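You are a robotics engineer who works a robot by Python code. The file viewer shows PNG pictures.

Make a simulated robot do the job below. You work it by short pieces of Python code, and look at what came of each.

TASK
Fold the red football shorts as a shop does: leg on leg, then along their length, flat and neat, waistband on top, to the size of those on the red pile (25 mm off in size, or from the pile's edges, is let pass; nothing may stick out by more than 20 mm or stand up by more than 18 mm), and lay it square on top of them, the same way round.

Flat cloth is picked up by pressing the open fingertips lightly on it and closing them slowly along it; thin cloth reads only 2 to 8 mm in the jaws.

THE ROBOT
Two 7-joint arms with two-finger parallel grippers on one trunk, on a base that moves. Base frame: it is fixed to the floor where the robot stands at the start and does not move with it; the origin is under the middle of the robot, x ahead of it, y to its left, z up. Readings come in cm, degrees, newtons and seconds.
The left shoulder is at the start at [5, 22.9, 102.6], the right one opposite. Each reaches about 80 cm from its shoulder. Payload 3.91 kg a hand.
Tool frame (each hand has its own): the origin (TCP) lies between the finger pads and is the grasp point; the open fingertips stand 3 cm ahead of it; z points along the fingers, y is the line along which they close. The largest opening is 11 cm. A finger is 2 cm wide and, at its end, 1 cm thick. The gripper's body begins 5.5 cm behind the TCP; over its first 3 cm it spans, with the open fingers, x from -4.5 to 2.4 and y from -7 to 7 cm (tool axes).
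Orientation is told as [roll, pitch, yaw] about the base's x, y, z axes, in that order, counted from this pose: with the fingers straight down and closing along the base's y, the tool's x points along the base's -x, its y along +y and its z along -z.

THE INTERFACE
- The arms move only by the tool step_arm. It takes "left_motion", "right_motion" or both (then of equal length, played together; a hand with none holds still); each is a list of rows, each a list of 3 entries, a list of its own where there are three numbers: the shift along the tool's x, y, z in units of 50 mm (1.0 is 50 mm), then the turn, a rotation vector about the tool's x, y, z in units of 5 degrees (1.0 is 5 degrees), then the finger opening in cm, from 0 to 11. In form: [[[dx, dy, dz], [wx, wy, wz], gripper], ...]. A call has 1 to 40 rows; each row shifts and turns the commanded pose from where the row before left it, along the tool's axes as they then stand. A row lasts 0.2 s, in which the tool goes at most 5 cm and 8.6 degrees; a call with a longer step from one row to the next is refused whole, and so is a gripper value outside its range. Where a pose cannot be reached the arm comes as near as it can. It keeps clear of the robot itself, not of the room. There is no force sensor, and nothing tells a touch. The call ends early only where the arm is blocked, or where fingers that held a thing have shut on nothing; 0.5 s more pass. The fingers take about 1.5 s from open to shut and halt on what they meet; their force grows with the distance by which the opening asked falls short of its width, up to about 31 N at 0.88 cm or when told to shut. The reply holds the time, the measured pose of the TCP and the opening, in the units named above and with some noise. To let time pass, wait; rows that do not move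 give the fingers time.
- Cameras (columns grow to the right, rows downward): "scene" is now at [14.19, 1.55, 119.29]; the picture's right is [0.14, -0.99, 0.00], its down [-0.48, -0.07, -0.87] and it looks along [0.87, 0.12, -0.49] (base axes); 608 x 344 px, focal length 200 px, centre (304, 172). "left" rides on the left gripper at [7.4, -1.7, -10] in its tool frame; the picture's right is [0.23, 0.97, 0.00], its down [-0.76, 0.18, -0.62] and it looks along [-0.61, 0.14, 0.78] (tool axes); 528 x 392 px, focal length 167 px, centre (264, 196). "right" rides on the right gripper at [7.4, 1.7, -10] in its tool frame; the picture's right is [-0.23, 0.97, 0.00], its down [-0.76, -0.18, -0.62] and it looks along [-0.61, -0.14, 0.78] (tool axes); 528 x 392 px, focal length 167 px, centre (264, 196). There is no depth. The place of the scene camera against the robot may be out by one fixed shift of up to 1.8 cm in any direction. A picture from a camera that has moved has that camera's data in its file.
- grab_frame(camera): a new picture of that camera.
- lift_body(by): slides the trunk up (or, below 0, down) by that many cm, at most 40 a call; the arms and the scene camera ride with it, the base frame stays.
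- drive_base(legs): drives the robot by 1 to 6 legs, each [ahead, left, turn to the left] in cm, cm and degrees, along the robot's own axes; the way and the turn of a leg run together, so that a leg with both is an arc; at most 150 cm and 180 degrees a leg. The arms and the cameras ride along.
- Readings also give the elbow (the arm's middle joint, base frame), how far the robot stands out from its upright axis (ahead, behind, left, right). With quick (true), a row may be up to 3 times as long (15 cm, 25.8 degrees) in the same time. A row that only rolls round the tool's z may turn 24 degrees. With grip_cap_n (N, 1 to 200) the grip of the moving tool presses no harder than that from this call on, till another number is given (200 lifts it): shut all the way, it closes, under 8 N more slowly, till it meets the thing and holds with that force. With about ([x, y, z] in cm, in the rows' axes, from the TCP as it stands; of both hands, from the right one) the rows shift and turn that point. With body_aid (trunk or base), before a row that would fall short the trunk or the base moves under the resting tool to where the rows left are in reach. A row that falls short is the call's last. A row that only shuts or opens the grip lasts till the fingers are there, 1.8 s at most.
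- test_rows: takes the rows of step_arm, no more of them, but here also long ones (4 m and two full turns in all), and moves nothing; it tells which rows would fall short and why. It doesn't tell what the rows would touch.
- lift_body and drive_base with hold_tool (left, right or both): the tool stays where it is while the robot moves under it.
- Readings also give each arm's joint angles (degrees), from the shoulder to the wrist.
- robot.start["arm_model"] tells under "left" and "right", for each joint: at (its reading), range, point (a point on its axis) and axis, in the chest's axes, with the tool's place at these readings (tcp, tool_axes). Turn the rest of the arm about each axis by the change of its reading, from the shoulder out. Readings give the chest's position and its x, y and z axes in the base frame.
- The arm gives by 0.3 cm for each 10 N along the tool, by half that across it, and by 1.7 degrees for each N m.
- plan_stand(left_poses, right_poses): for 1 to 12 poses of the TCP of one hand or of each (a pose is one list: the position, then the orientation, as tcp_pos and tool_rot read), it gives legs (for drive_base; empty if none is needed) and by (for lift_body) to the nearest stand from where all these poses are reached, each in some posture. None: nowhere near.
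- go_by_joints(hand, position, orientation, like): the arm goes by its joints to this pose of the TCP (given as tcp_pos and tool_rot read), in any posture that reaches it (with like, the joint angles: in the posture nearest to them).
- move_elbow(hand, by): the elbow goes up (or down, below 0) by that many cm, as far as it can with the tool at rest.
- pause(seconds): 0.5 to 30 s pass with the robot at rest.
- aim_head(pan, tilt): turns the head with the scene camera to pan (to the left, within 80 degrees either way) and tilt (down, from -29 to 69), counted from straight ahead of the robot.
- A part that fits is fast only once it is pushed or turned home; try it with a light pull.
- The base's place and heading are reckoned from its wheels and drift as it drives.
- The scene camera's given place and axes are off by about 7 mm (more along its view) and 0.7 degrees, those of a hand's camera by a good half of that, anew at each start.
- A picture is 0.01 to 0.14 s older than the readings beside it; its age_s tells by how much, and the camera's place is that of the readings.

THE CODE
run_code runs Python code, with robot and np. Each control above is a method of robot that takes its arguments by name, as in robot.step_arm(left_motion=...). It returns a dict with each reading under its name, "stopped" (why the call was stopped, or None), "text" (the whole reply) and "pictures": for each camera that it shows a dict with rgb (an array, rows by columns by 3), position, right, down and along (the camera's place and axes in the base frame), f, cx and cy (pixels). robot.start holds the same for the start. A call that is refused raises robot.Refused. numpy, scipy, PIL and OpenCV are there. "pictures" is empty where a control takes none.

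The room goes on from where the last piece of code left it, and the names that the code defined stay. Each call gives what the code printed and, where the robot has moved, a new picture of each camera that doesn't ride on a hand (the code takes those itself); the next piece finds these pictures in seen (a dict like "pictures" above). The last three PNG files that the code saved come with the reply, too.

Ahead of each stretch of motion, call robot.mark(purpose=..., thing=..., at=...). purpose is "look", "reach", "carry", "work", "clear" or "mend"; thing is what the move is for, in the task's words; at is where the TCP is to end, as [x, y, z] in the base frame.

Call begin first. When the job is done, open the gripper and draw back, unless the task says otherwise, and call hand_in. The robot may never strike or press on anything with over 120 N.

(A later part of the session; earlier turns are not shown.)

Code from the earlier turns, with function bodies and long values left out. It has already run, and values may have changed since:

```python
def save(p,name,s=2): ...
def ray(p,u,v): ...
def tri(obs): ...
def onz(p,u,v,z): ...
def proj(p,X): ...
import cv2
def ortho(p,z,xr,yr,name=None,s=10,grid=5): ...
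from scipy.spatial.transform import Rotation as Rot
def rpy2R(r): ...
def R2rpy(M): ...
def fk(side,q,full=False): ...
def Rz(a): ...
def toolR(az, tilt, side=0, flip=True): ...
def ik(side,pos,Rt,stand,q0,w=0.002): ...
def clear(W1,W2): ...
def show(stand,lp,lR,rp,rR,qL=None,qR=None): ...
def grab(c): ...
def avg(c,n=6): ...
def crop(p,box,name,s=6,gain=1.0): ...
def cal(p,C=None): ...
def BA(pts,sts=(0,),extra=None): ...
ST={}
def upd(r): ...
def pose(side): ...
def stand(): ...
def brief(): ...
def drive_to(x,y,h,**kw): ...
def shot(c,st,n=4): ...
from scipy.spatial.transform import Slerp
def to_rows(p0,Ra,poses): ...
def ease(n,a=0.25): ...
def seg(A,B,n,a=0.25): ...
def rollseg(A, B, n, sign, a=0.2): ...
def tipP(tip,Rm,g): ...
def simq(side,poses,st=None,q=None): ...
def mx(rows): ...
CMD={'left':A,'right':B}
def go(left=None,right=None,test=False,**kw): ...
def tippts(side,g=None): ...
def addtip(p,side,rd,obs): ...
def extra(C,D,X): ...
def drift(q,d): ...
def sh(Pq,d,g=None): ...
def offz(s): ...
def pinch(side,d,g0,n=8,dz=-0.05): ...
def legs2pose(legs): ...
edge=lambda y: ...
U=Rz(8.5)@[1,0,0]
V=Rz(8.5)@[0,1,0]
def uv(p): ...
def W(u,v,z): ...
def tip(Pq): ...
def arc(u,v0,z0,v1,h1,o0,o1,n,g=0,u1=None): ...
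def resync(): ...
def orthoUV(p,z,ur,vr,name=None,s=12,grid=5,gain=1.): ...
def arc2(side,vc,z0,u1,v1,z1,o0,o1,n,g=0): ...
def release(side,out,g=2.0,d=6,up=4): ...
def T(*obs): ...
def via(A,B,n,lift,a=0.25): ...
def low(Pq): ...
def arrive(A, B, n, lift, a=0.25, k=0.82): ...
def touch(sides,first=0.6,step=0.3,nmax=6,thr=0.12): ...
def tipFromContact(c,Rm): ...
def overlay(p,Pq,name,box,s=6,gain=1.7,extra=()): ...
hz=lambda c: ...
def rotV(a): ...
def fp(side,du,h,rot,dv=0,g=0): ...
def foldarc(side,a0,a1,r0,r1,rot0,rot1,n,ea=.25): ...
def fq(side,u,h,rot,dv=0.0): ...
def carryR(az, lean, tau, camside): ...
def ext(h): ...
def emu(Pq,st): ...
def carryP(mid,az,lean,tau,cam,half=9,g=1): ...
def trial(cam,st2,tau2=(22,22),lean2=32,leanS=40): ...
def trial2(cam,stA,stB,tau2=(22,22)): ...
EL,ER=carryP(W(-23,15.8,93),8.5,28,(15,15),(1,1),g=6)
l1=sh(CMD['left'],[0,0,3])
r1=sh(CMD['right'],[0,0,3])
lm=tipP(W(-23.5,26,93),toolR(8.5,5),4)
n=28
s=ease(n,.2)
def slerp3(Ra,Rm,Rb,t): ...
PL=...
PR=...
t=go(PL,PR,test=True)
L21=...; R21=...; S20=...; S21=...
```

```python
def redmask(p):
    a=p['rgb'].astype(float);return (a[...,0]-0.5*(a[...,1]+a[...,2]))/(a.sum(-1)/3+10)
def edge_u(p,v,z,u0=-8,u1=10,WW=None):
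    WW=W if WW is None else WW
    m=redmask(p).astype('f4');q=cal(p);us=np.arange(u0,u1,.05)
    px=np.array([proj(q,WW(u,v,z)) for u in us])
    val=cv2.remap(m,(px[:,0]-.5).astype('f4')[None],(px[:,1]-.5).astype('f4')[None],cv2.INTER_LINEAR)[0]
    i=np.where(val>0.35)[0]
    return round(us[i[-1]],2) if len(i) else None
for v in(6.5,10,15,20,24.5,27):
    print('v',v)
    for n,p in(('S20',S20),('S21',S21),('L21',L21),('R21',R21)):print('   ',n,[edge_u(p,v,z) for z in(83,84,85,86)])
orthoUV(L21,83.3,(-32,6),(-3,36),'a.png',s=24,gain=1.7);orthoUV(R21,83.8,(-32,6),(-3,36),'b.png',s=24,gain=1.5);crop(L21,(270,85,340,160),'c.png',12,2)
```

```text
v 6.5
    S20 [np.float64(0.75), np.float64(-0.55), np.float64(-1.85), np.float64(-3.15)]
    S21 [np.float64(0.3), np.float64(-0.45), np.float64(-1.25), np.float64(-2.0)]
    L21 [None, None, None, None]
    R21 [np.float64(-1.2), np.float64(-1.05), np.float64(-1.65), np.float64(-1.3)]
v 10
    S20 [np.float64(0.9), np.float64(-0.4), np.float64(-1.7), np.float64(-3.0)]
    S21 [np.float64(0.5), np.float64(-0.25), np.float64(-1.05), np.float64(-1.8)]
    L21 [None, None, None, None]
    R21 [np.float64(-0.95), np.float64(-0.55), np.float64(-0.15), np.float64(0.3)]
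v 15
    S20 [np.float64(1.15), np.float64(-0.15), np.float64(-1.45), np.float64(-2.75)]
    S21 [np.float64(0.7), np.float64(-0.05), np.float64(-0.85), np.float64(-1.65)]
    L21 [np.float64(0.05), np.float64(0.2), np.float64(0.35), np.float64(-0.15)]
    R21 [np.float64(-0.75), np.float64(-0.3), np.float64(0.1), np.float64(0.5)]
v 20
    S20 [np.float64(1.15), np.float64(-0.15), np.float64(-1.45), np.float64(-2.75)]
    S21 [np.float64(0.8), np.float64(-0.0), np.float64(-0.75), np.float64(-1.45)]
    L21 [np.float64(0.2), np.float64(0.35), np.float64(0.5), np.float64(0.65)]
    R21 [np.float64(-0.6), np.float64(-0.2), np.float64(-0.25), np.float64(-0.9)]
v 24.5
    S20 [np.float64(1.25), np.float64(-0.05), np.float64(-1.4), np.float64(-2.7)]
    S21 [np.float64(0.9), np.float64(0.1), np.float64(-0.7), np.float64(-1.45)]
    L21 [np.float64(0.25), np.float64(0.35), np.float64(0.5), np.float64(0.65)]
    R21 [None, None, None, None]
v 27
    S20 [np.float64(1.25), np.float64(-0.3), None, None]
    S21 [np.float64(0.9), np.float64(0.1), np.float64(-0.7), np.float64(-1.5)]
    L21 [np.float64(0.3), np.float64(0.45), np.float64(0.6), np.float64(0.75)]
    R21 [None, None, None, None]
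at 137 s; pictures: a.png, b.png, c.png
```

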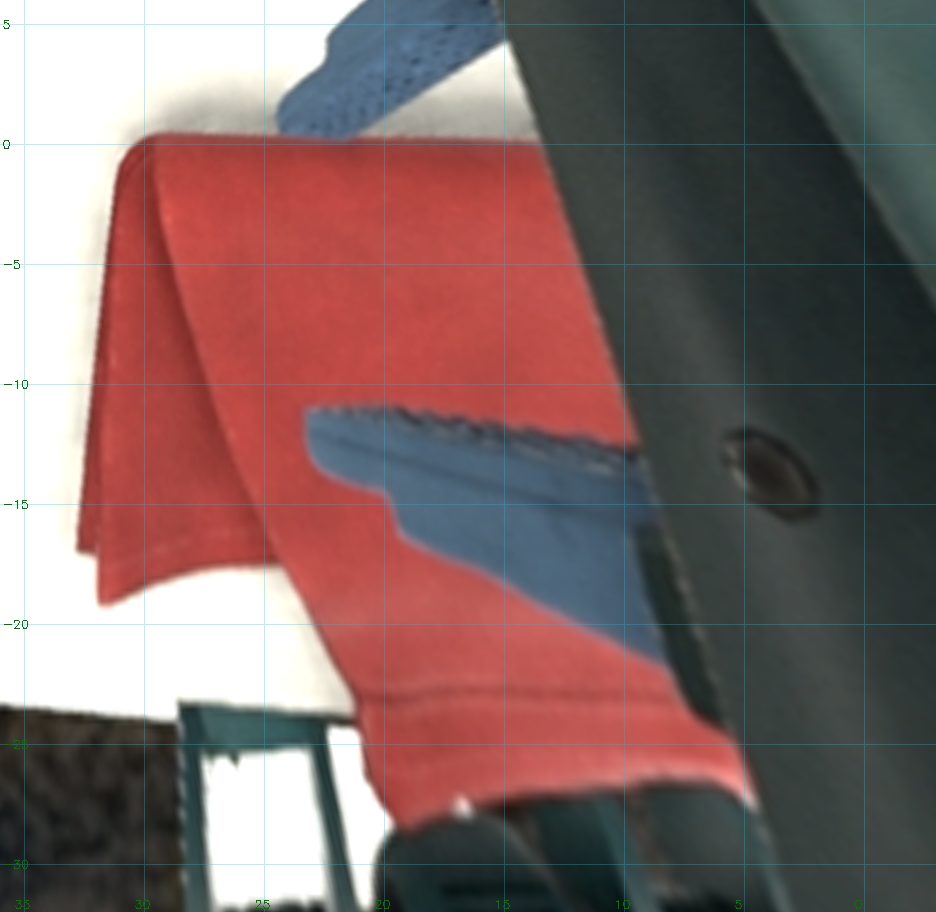

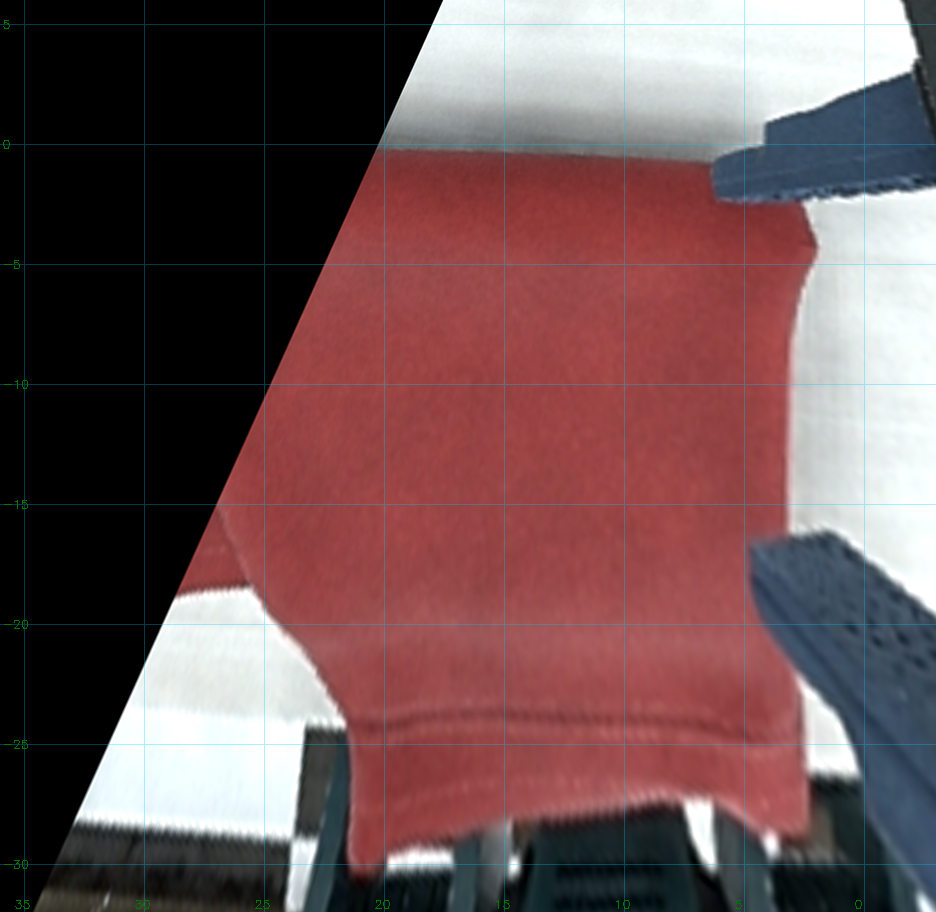

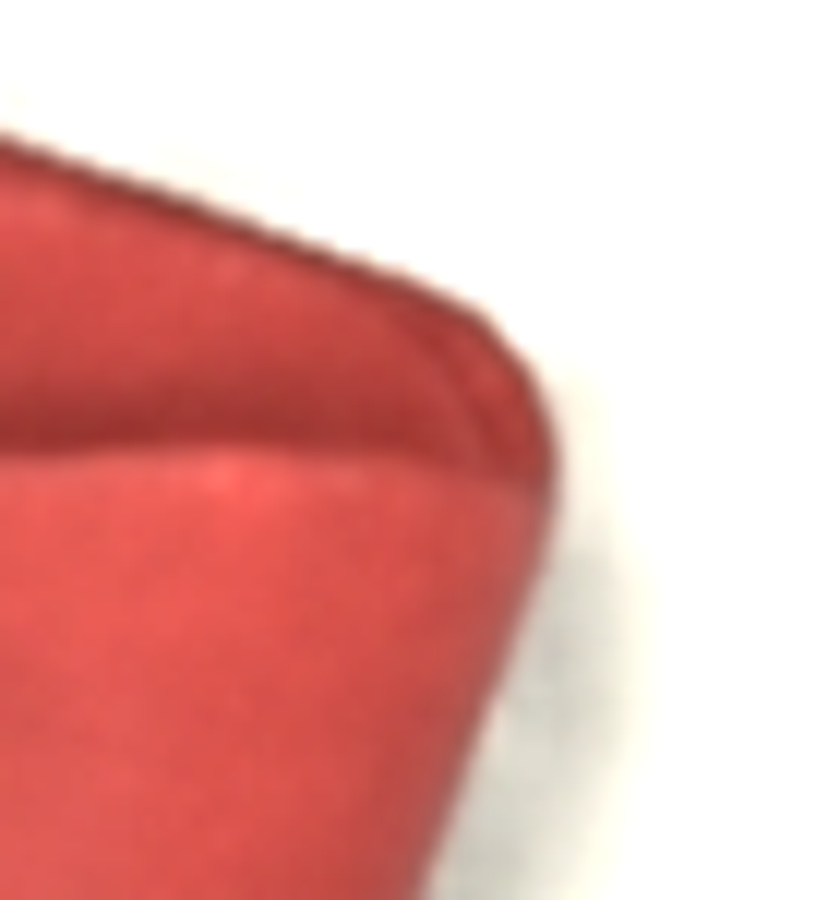

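```python
import inspect
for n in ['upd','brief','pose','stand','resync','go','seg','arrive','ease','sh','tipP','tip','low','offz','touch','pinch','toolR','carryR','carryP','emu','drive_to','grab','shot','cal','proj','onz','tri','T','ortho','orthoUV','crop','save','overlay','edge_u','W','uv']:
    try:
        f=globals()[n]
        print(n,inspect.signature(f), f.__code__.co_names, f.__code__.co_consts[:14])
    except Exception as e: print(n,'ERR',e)
ps=grab('scene'); pl=grab('left'); pr=grab('right')
save(ps,'s.png'); save(pl,'l.png'); save(pr,'r.png')
print(brief())
```

```text
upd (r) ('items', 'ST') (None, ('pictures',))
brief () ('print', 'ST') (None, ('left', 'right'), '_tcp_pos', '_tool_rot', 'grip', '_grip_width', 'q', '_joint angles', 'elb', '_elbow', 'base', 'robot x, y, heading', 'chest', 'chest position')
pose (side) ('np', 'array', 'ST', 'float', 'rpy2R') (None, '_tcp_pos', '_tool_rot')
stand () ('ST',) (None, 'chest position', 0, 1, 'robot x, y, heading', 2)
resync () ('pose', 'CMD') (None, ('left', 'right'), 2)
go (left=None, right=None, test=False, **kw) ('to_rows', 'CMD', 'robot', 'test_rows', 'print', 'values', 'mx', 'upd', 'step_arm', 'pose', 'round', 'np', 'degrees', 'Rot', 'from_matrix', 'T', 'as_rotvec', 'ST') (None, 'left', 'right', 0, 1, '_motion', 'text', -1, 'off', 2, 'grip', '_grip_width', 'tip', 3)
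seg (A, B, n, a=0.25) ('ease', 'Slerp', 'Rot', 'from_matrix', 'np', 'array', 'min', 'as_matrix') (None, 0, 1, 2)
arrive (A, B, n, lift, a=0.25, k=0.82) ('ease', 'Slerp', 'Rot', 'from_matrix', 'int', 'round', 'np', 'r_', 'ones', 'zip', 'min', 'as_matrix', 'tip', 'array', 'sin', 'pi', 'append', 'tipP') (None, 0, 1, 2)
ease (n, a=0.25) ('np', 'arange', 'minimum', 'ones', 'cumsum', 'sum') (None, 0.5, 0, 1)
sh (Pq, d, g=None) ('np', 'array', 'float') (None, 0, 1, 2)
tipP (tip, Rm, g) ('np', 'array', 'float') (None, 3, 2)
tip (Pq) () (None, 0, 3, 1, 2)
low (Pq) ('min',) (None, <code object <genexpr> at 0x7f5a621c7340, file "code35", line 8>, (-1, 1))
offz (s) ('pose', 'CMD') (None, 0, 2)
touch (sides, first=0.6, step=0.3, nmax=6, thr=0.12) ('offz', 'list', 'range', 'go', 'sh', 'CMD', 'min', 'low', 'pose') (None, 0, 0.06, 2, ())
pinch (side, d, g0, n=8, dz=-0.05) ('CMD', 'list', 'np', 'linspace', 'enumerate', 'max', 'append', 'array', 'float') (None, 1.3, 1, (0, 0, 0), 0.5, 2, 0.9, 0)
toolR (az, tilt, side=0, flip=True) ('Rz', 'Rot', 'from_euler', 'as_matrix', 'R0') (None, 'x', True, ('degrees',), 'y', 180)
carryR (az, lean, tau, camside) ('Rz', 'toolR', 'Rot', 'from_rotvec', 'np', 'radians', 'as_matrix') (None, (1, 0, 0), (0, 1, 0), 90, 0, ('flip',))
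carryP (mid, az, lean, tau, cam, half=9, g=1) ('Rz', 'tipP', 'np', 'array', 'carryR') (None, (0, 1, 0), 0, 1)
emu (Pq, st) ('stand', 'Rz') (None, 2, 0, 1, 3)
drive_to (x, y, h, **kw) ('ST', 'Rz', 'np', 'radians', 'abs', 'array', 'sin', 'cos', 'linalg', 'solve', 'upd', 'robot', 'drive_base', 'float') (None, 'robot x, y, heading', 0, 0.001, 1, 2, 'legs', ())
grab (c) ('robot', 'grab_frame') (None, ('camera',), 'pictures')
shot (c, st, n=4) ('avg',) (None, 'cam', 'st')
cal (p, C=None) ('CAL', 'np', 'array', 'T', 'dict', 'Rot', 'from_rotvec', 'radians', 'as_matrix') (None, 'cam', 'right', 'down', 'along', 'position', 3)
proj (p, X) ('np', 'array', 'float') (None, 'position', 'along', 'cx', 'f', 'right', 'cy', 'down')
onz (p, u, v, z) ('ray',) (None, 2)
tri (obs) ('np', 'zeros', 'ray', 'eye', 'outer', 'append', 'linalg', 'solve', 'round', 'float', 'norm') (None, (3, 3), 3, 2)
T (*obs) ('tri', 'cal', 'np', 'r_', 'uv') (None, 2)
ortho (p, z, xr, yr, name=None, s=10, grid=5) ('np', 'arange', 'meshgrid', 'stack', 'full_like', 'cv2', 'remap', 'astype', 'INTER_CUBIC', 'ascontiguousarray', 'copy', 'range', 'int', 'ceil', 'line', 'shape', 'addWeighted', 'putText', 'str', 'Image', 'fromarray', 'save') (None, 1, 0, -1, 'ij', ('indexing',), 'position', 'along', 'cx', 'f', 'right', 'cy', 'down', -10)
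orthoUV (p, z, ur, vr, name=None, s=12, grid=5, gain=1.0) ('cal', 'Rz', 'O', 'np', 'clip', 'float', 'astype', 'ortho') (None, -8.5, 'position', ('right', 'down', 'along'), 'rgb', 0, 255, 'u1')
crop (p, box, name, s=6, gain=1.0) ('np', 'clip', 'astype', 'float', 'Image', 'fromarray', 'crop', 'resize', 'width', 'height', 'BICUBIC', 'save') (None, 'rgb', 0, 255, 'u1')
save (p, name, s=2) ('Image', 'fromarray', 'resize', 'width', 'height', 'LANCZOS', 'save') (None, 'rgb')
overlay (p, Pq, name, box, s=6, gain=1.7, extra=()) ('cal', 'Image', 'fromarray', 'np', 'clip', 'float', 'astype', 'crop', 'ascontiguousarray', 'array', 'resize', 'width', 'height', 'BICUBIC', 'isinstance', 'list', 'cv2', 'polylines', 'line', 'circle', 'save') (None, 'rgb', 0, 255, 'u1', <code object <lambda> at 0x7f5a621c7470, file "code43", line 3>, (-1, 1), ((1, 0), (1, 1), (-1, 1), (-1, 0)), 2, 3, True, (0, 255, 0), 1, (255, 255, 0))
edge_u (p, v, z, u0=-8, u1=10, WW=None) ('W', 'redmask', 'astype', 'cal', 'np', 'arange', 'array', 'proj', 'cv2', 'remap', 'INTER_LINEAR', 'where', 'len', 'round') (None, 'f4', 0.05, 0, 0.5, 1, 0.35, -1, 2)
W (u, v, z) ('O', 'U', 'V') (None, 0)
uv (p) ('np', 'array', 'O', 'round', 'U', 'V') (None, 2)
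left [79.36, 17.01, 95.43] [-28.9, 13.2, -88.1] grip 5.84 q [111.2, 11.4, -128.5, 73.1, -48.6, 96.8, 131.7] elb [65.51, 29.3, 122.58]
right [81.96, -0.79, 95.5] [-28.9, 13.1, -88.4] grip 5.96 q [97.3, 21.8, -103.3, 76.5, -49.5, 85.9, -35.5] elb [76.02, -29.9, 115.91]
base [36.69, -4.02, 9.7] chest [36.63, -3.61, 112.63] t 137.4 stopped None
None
at 137 s; pictures: s.png, l.png, r.png
```

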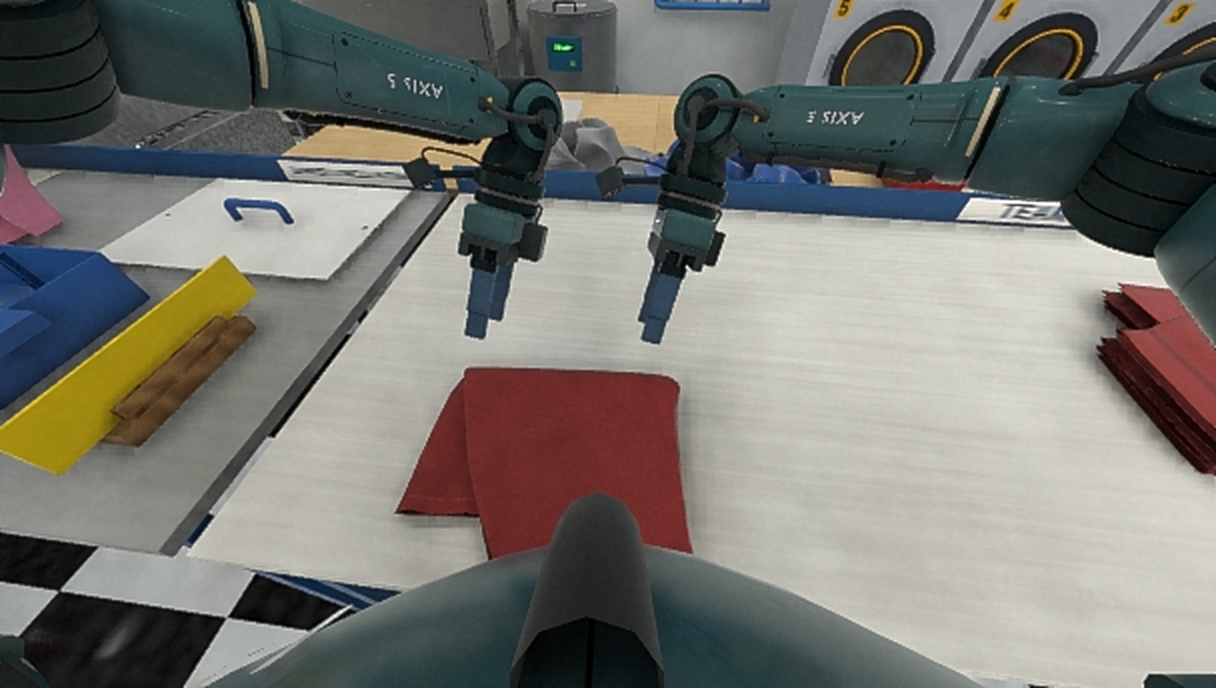

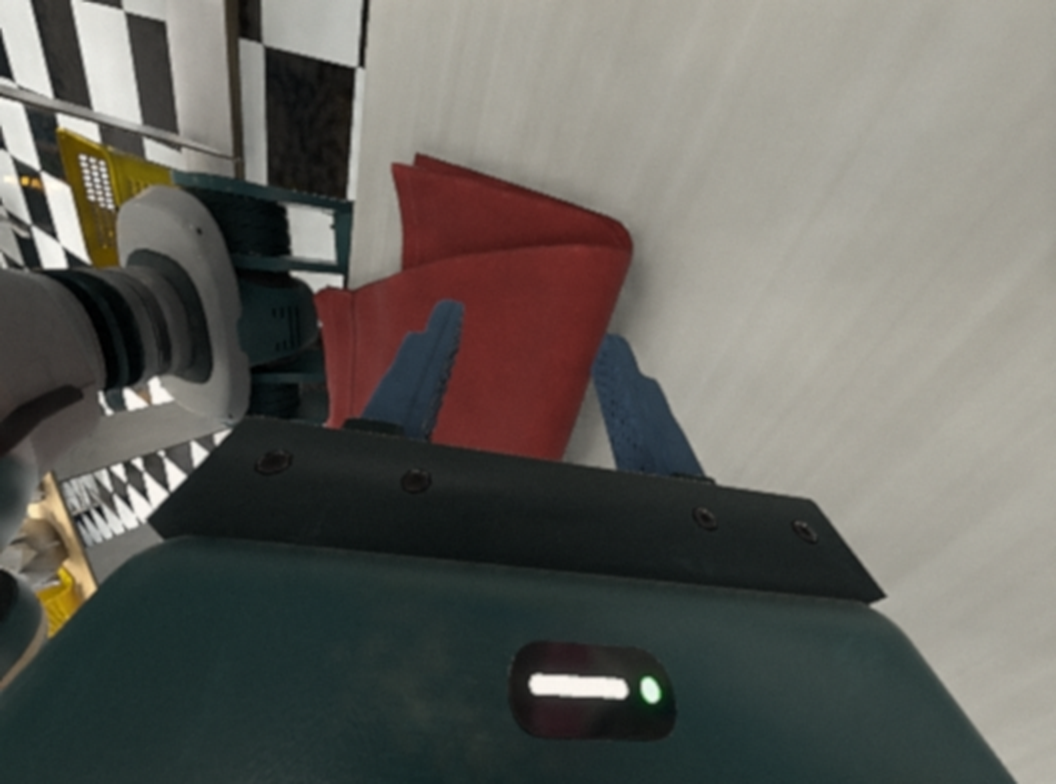

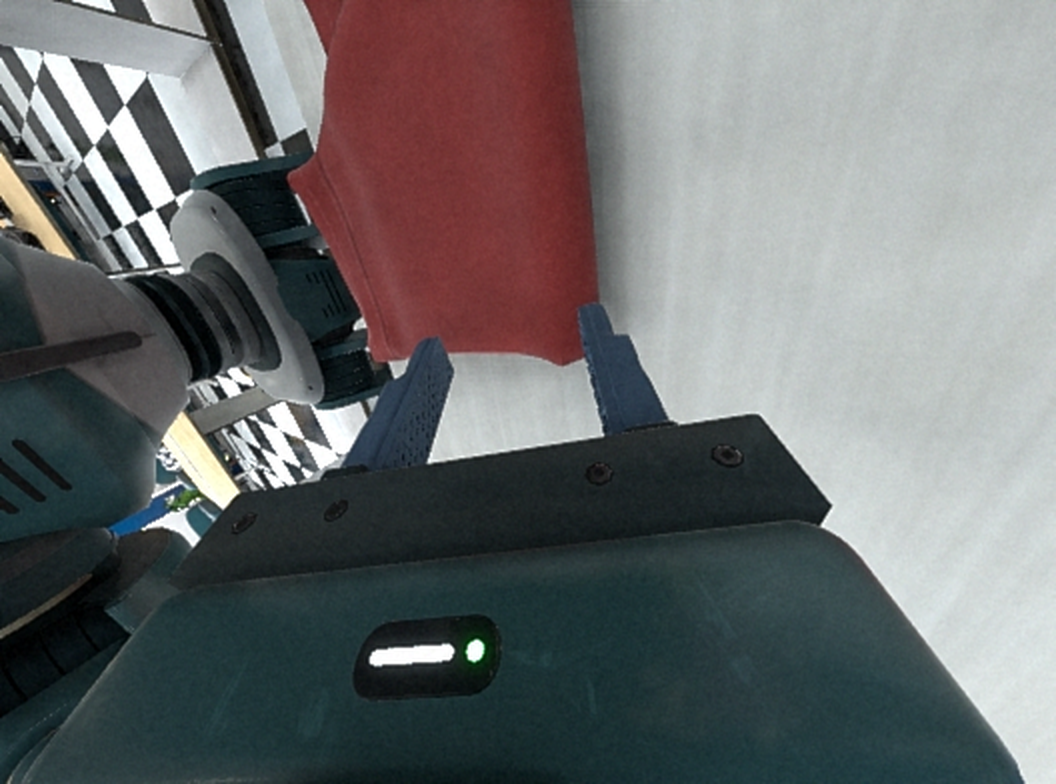

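```python
import dis
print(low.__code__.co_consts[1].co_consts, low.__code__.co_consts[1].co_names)
P=CMD['left']; print(P[1].round(3), P[2], tip(P), low(P))
def corners(P):
    p,R,g=P; t=p+3*R[:,2]
    return {s:np.array([t+s*(g/2+a)*R[:,1]+b*R[:,0] for a in (0,1) for b in (-1,1)]) for s in (-1,1)}
for s in (-1,1): print(s,[np.r_[uv(c),c[2]].round(2) for c in corners(P)[s]])
sA=shot('scene',stand()); lA=shot('left',stand()); rA=shot('right',stand())
orthoUV(lA,83.0,(-35,8),(-3,38),'ol.png',s=16,gain=1.3)
orthoUV(rA,83.6,(-35,8),(-3,38),'or.png',s=16,gain=1.3)
orthoUV(sA,83.4,(-35,8),(-3,38),'os.png',s=16,gain=1.3)
```

```text
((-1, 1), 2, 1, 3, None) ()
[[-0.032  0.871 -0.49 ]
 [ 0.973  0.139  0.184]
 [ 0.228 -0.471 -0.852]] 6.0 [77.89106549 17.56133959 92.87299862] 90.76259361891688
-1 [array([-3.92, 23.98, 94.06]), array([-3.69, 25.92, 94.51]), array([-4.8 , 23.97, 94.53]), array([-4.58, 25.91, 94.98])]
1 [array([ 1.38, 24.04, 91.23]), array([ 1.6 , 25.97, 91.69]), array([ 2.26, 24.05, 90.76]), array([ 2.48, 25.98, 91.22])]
at 137 s; pictures: ol.png, or.png, os.png
```

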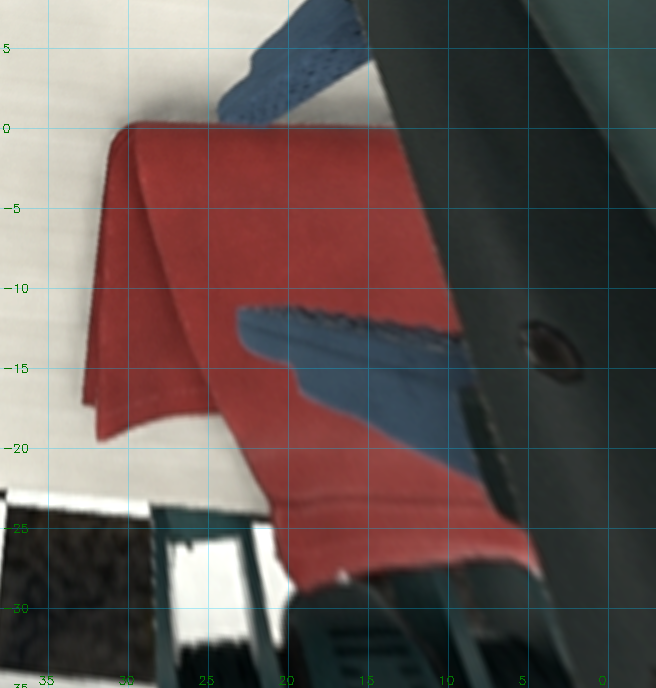

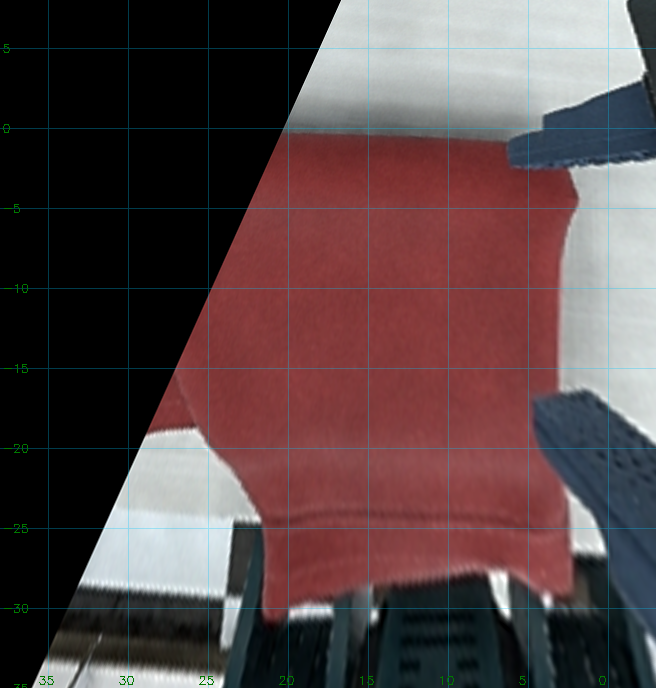

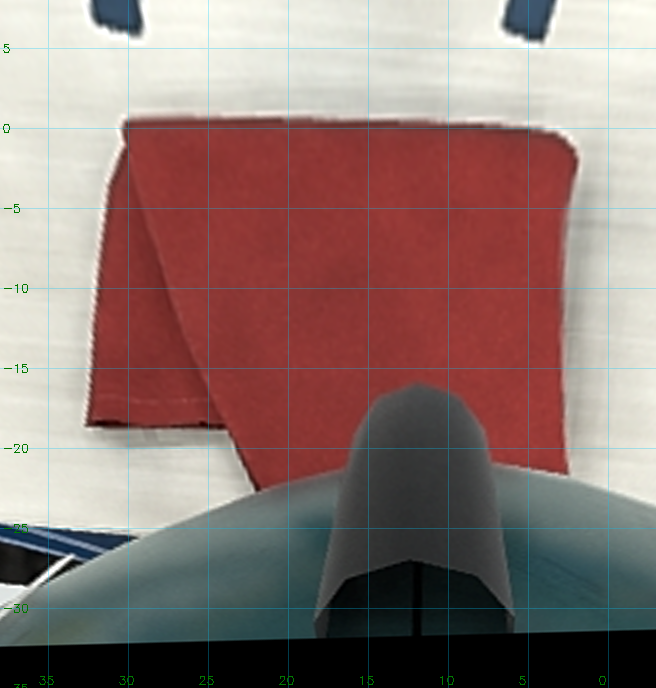

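```python
TZ={'left':81.9,'right':82.55}
AZ=9.5
def farP(side,uf,v,h,lean,g,tau=15,az=AZ):
    R=carryR(az,lean,tau,1)
    P=(np.zeros(3),R,g); c=corners(P)[1]
    inner=c[:2].mean(0); zl=c[:,2].min()
    p=W(uf,v,0)-inner; p[2]=TZ[side]+h-zl
    return (p,R,g)
UN={'left':0.25,'right':-0.75}; VG={'left':24.5,'right':6.8}
pre={s:farP(s,UN[s]+0.75,VG[s],3.3,9.5,6.0) for s in UN}
for s in pre:
    print(s,pre[s][0].round(2),[np.r_[uv(c),c[2]-TZ[s]].round(2) for k in (-1,1) for c in corners(pre[s])[k]])
L=seg(CMD['left'],pre['left'],6); Rr=seg(CMD['right'],pre['right'],6)
go(left=L,right=Rr,test=True)
robot.mark(purpose='reach',thing='fold of the red football shorts',at=[float(x) for x in farP('right',UN['right']+0.75,VG['right'],0.1,9.5,6.0)[0]])
go(left=L,right=Rr)
brief()
lB=shot('left',stand()); rB=shot('right',stand()); sB=shot('scene',stand())
save(lB,'l.png'); save(rB,'r.png'); crop(sB,(180,110,400,290),'s.png',s=5,gain=1.3)
```

```text
left [77.78 16.23 88.97] [array([-4.94, 23.43,  4.46]), array([-4.89, 25.36,  4.97]), array([-5.93, 23.41,  4.62]), array([-5.88, 25.35,  5.13]), array([ 0.97, 23.53,  3.47]), array([ 1.03, 25.47,  3.98]), array([ 1.96, 23.55,  3.3 ]), array([ 2.01, 25.48,  3.81])]
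right [79.41 -1.42 89.62] [array([-5.94,  5.73,  4.46]), array([-5.89,  7.66,  4.97]), array([-6.93,  5.71,  4.62]), array([-6.88,  7.65,  5.13]), array([-0.03,  5.83,  3.47]), array([0.03, 7.77, 3.98]), array([0.96, 5.85, 3.3 ]), array([1.01, 7.78, 3.81])]
every row is in reach [(np.float64(1.4), np.float64(4.0)), (np.float64(1.4), np.float64(4.0))]
left off [-0.05 -0.09 -0.  ] [-0.1  0.2  0. ] grip 5.84 tip [77.12 16.82 86.11]
right off [ 0.05 -0.01  0.04] [-0.1  0.2 -0. ] grip 5.96 tip [78.85 -0.75 86.8 ]
left [77.73, 16.14, 88.97] [-10.1, 14.7, -83.1] grip 5.84 q [111.2, 15.6, -129.5, 92.8, -65.9, 75.4, 151.0] elb [64.8, 31.5, 122.5]
right [79.46, -1.43, 89.66] [-10.0, 14.7, -83.1] grip 5.96 q [97.9, 28.6, -109.1, 98.5, -69.4, 64.1, -26.0] elb [75.3, -33.6, 115.9]
base [36.75, -3.58, 9.7] chest [36.66, -3.61, 112.72] t 139.5 stopped None
at 140 s; pictures: scene, l.png, r.png, s.png
```

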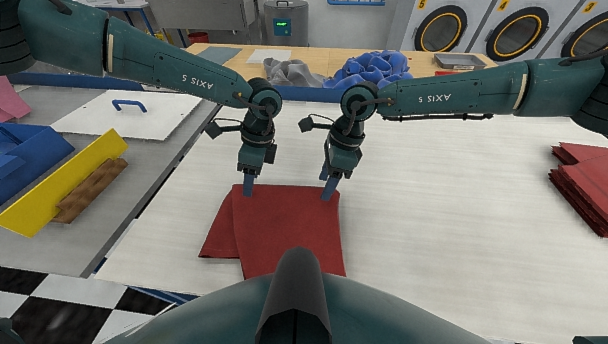

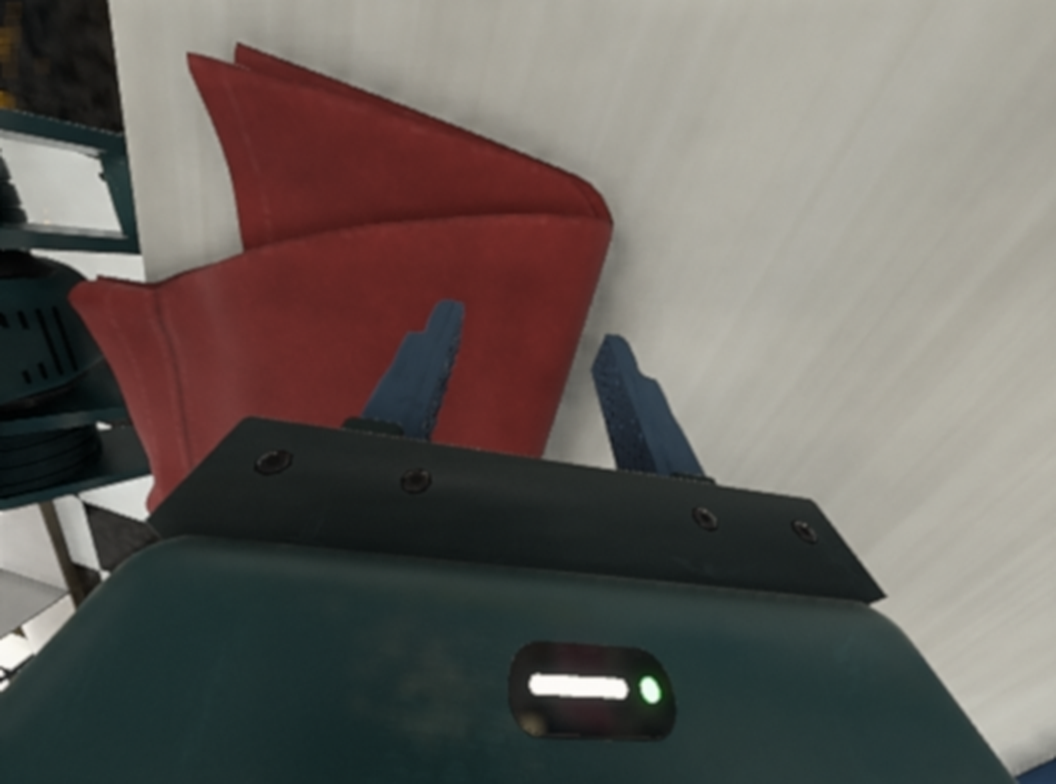

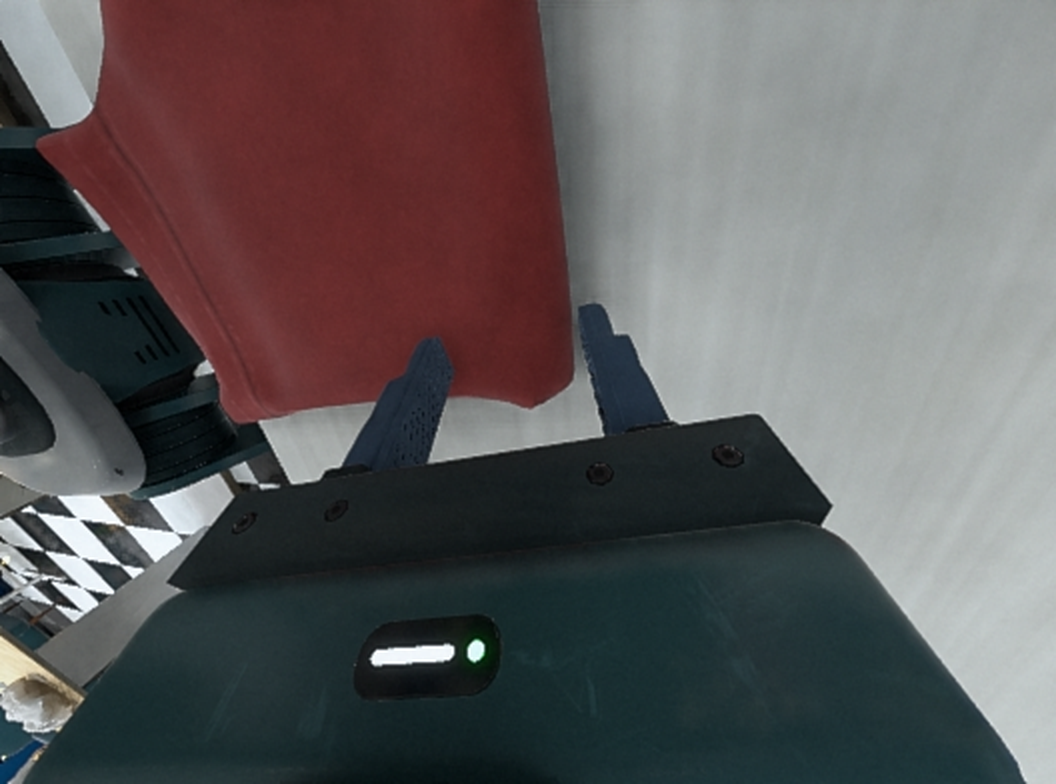

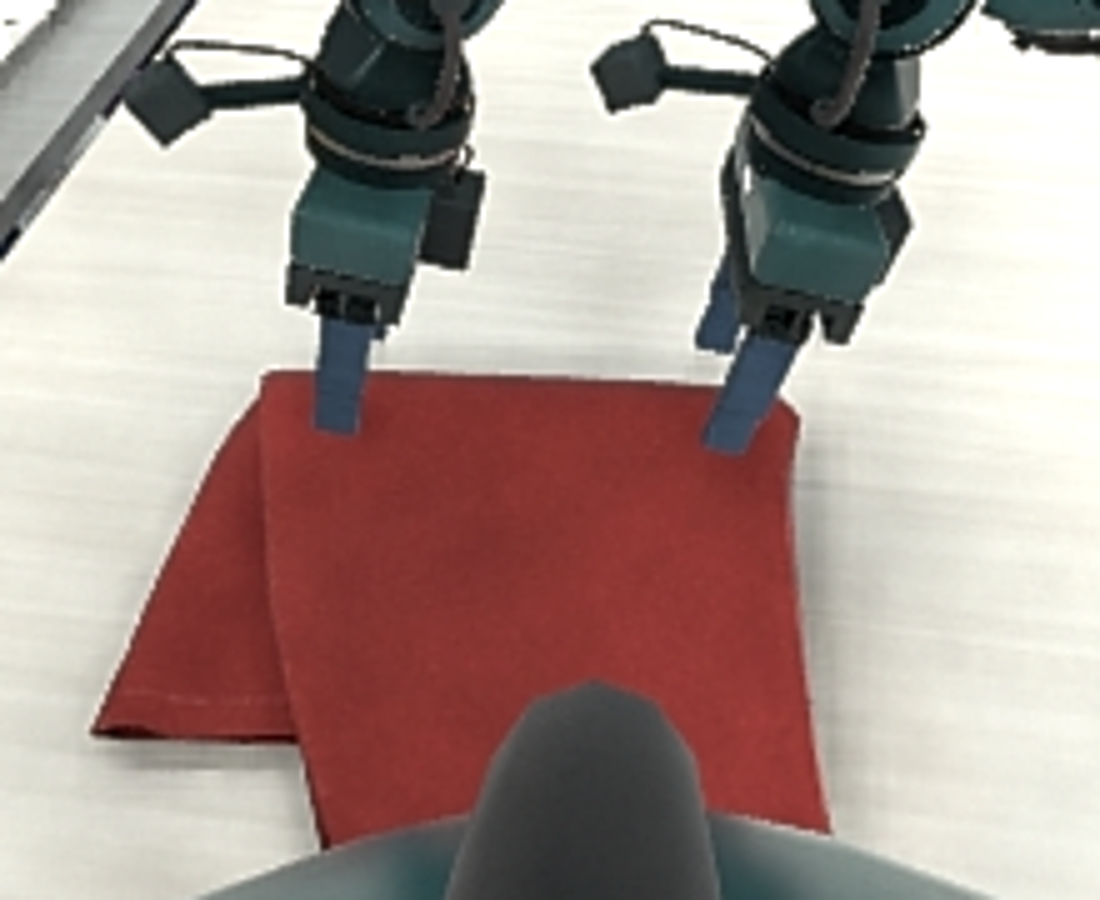

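```python
for p,s in ((lB,'left'),(rB,'right')):
    print(s,'cam',uv(cal(p)['position']),[ (h,edge_u(p,VG[s],TZ[s]+h)) for h in (0.8,1.4,2.0)])
dn={s:farP(s,UN[s]+0.7,VG[s],0.1,9.5,6.0) for s in UN}
L=seg(CMD['left'],dn['left'],5); Rr=seg(CMD['right'],dn['right'],5)
go(left=L,right=Rr)
print(offz('left'),offz('right'))
lC=shot('left',stand()); rC=shot('right',stand()); sC=shot('scene',stand())
save(lC,'l.png'); save(rC,'r.png'); crop(sC,(180,110,400,290),'s.png',s=5,gain=1.3)
```

```text
left cam [-1.48 27.86] [(0.8, np.float64(0.25)), (1.4, np.float64(0.2)), (2.0, np.float64(0.15))]
right cam [ 1.9  10.46] [(0.8, np.float64(-0.8)), (1.4, np.float64(-0.75)), (2.0, np.float64(-0.65))]
left off [-0.12 -0.02  0.06] [-0.   0.3  0. ] grip 5.84 tip [77.   16.9  82.97]
right off [0.11 0.02 0.05] [-0.1  0.2 -0.1] grip 5.96 tip [78.86 -0.73 83.61]
0.05650387510347343 0.04650387510348253
at 141 s; pictures: scene, l.png, r.png, s.png
```

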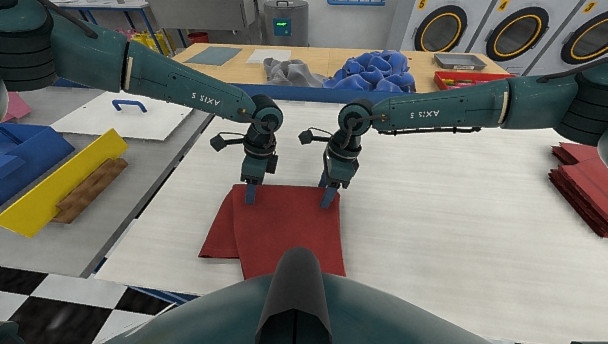

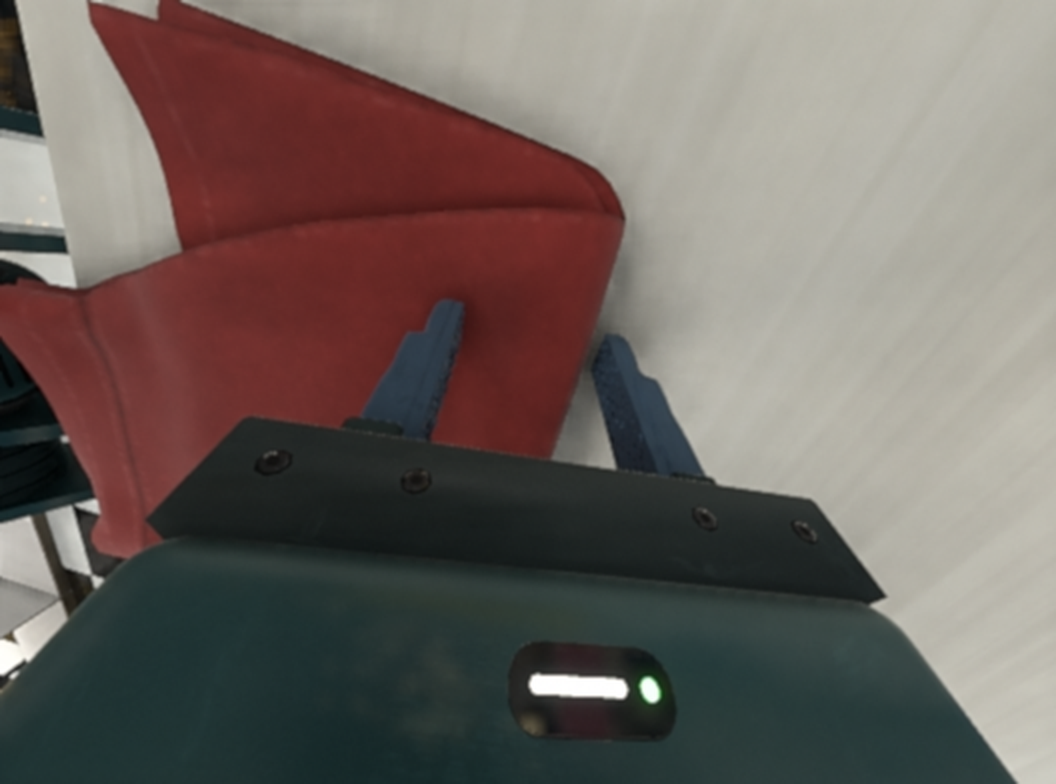

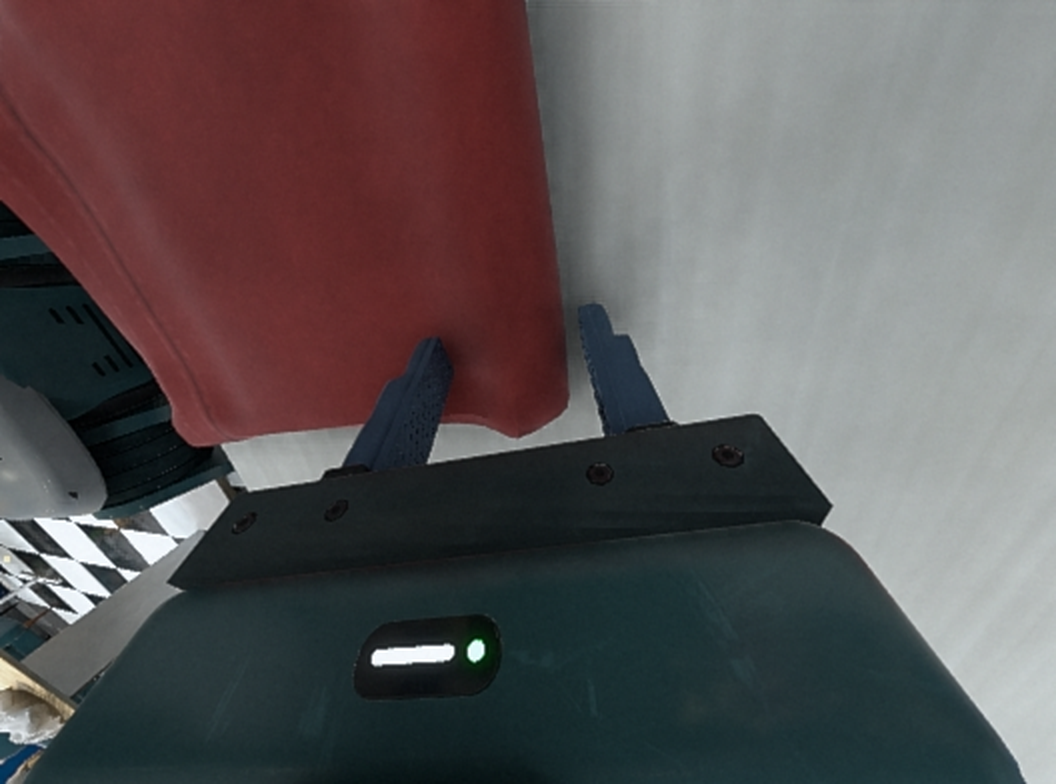

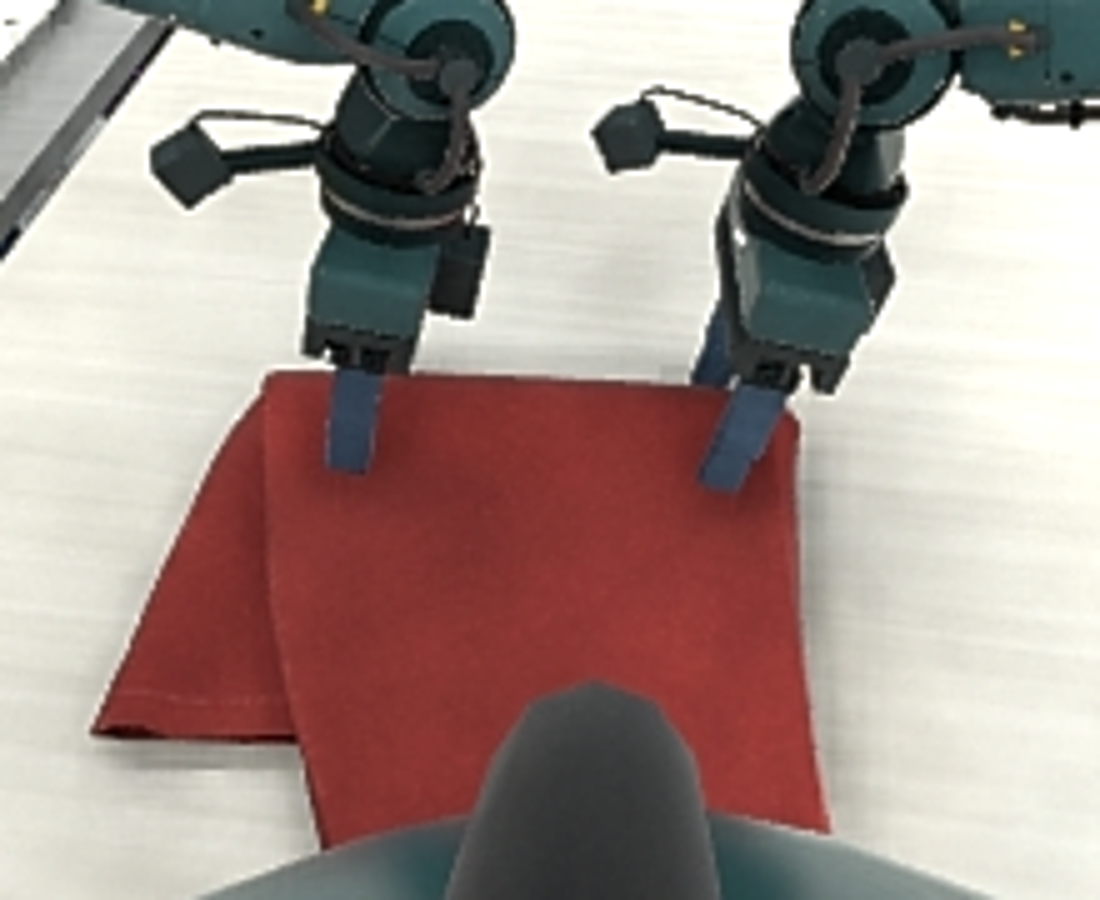

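```python
def closeP(s,g,uf,h=0.1,hn=1.15):
    lean=np.degrees(np.arcsin(min(hn/(g+1),0.5)))
    return farP(s,UN[s]+uf,VG[s],h,lean,g)
gs=np.linspace(6,3.5,7)[1:]; ufs=np.linspace(0.7,-0.1,7)[1:]
rows={s:[closeP(s,g,u) for g,u in zip(gs,ufs)] for s in UN}
robot.mark(purpose='reach',thing='fold of the red football shorts',at=[float(x) for x in closeP('right',1.0,-0.6)[0]])
go(left=rows['left'],right=rows['right'])
print(offz('left'),offz('right'))
lD=shot('left',stand()); rD=shot('right',stand()); sD=shot('scene',stand())
save(lD,'l.png'); save(rD,'r.png')
from PIL import Image
def strip(items,name):
    ims=[]
    for it in items:
        it('tmp_.png'); ims.append(Image.open('tmp_.png').copy())
    w=sum(i.width for i in ims); h=max(i.height for i in ims)
    o=Image.new('RGB',(w,h)); x=0
    for i in ims: o.paste(i,(x,0)); x+=i.width
    import os; os.remove('tmp_.png'); o.save(name)
strip([lambda n:orthoUV(lC,83.0,(-33,5),(8,36),n,s=16,gain=1.4),lambda n:orthoUV(lD,83.0,(-33,5),(8,36),n,s=16,gain=1.4),
       lambda n:orthoUV(rC,83.6,(-33,5),(-2,20),n,s=16,gain=1.4),lambda n:orthoUV(rD,83.6,(-33,5),(-2,20),n,s=16,gain=1.4)],'cmp.png')
```

```text
left off [-0.08 -0.06  0.11] [-0.2  0.1 -0.1] grip 3.48 tip [77.51 16.93 83.06]
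right off [0.09 0.   0.05] [ 0.  -0.2 -0. ] grip 3.52 tip [79.31 -0.64 83.65]
0.10544246769386234 0.04544246769388849
at 142 s; pictures: scene, l.png, r.png, cmp.png
```

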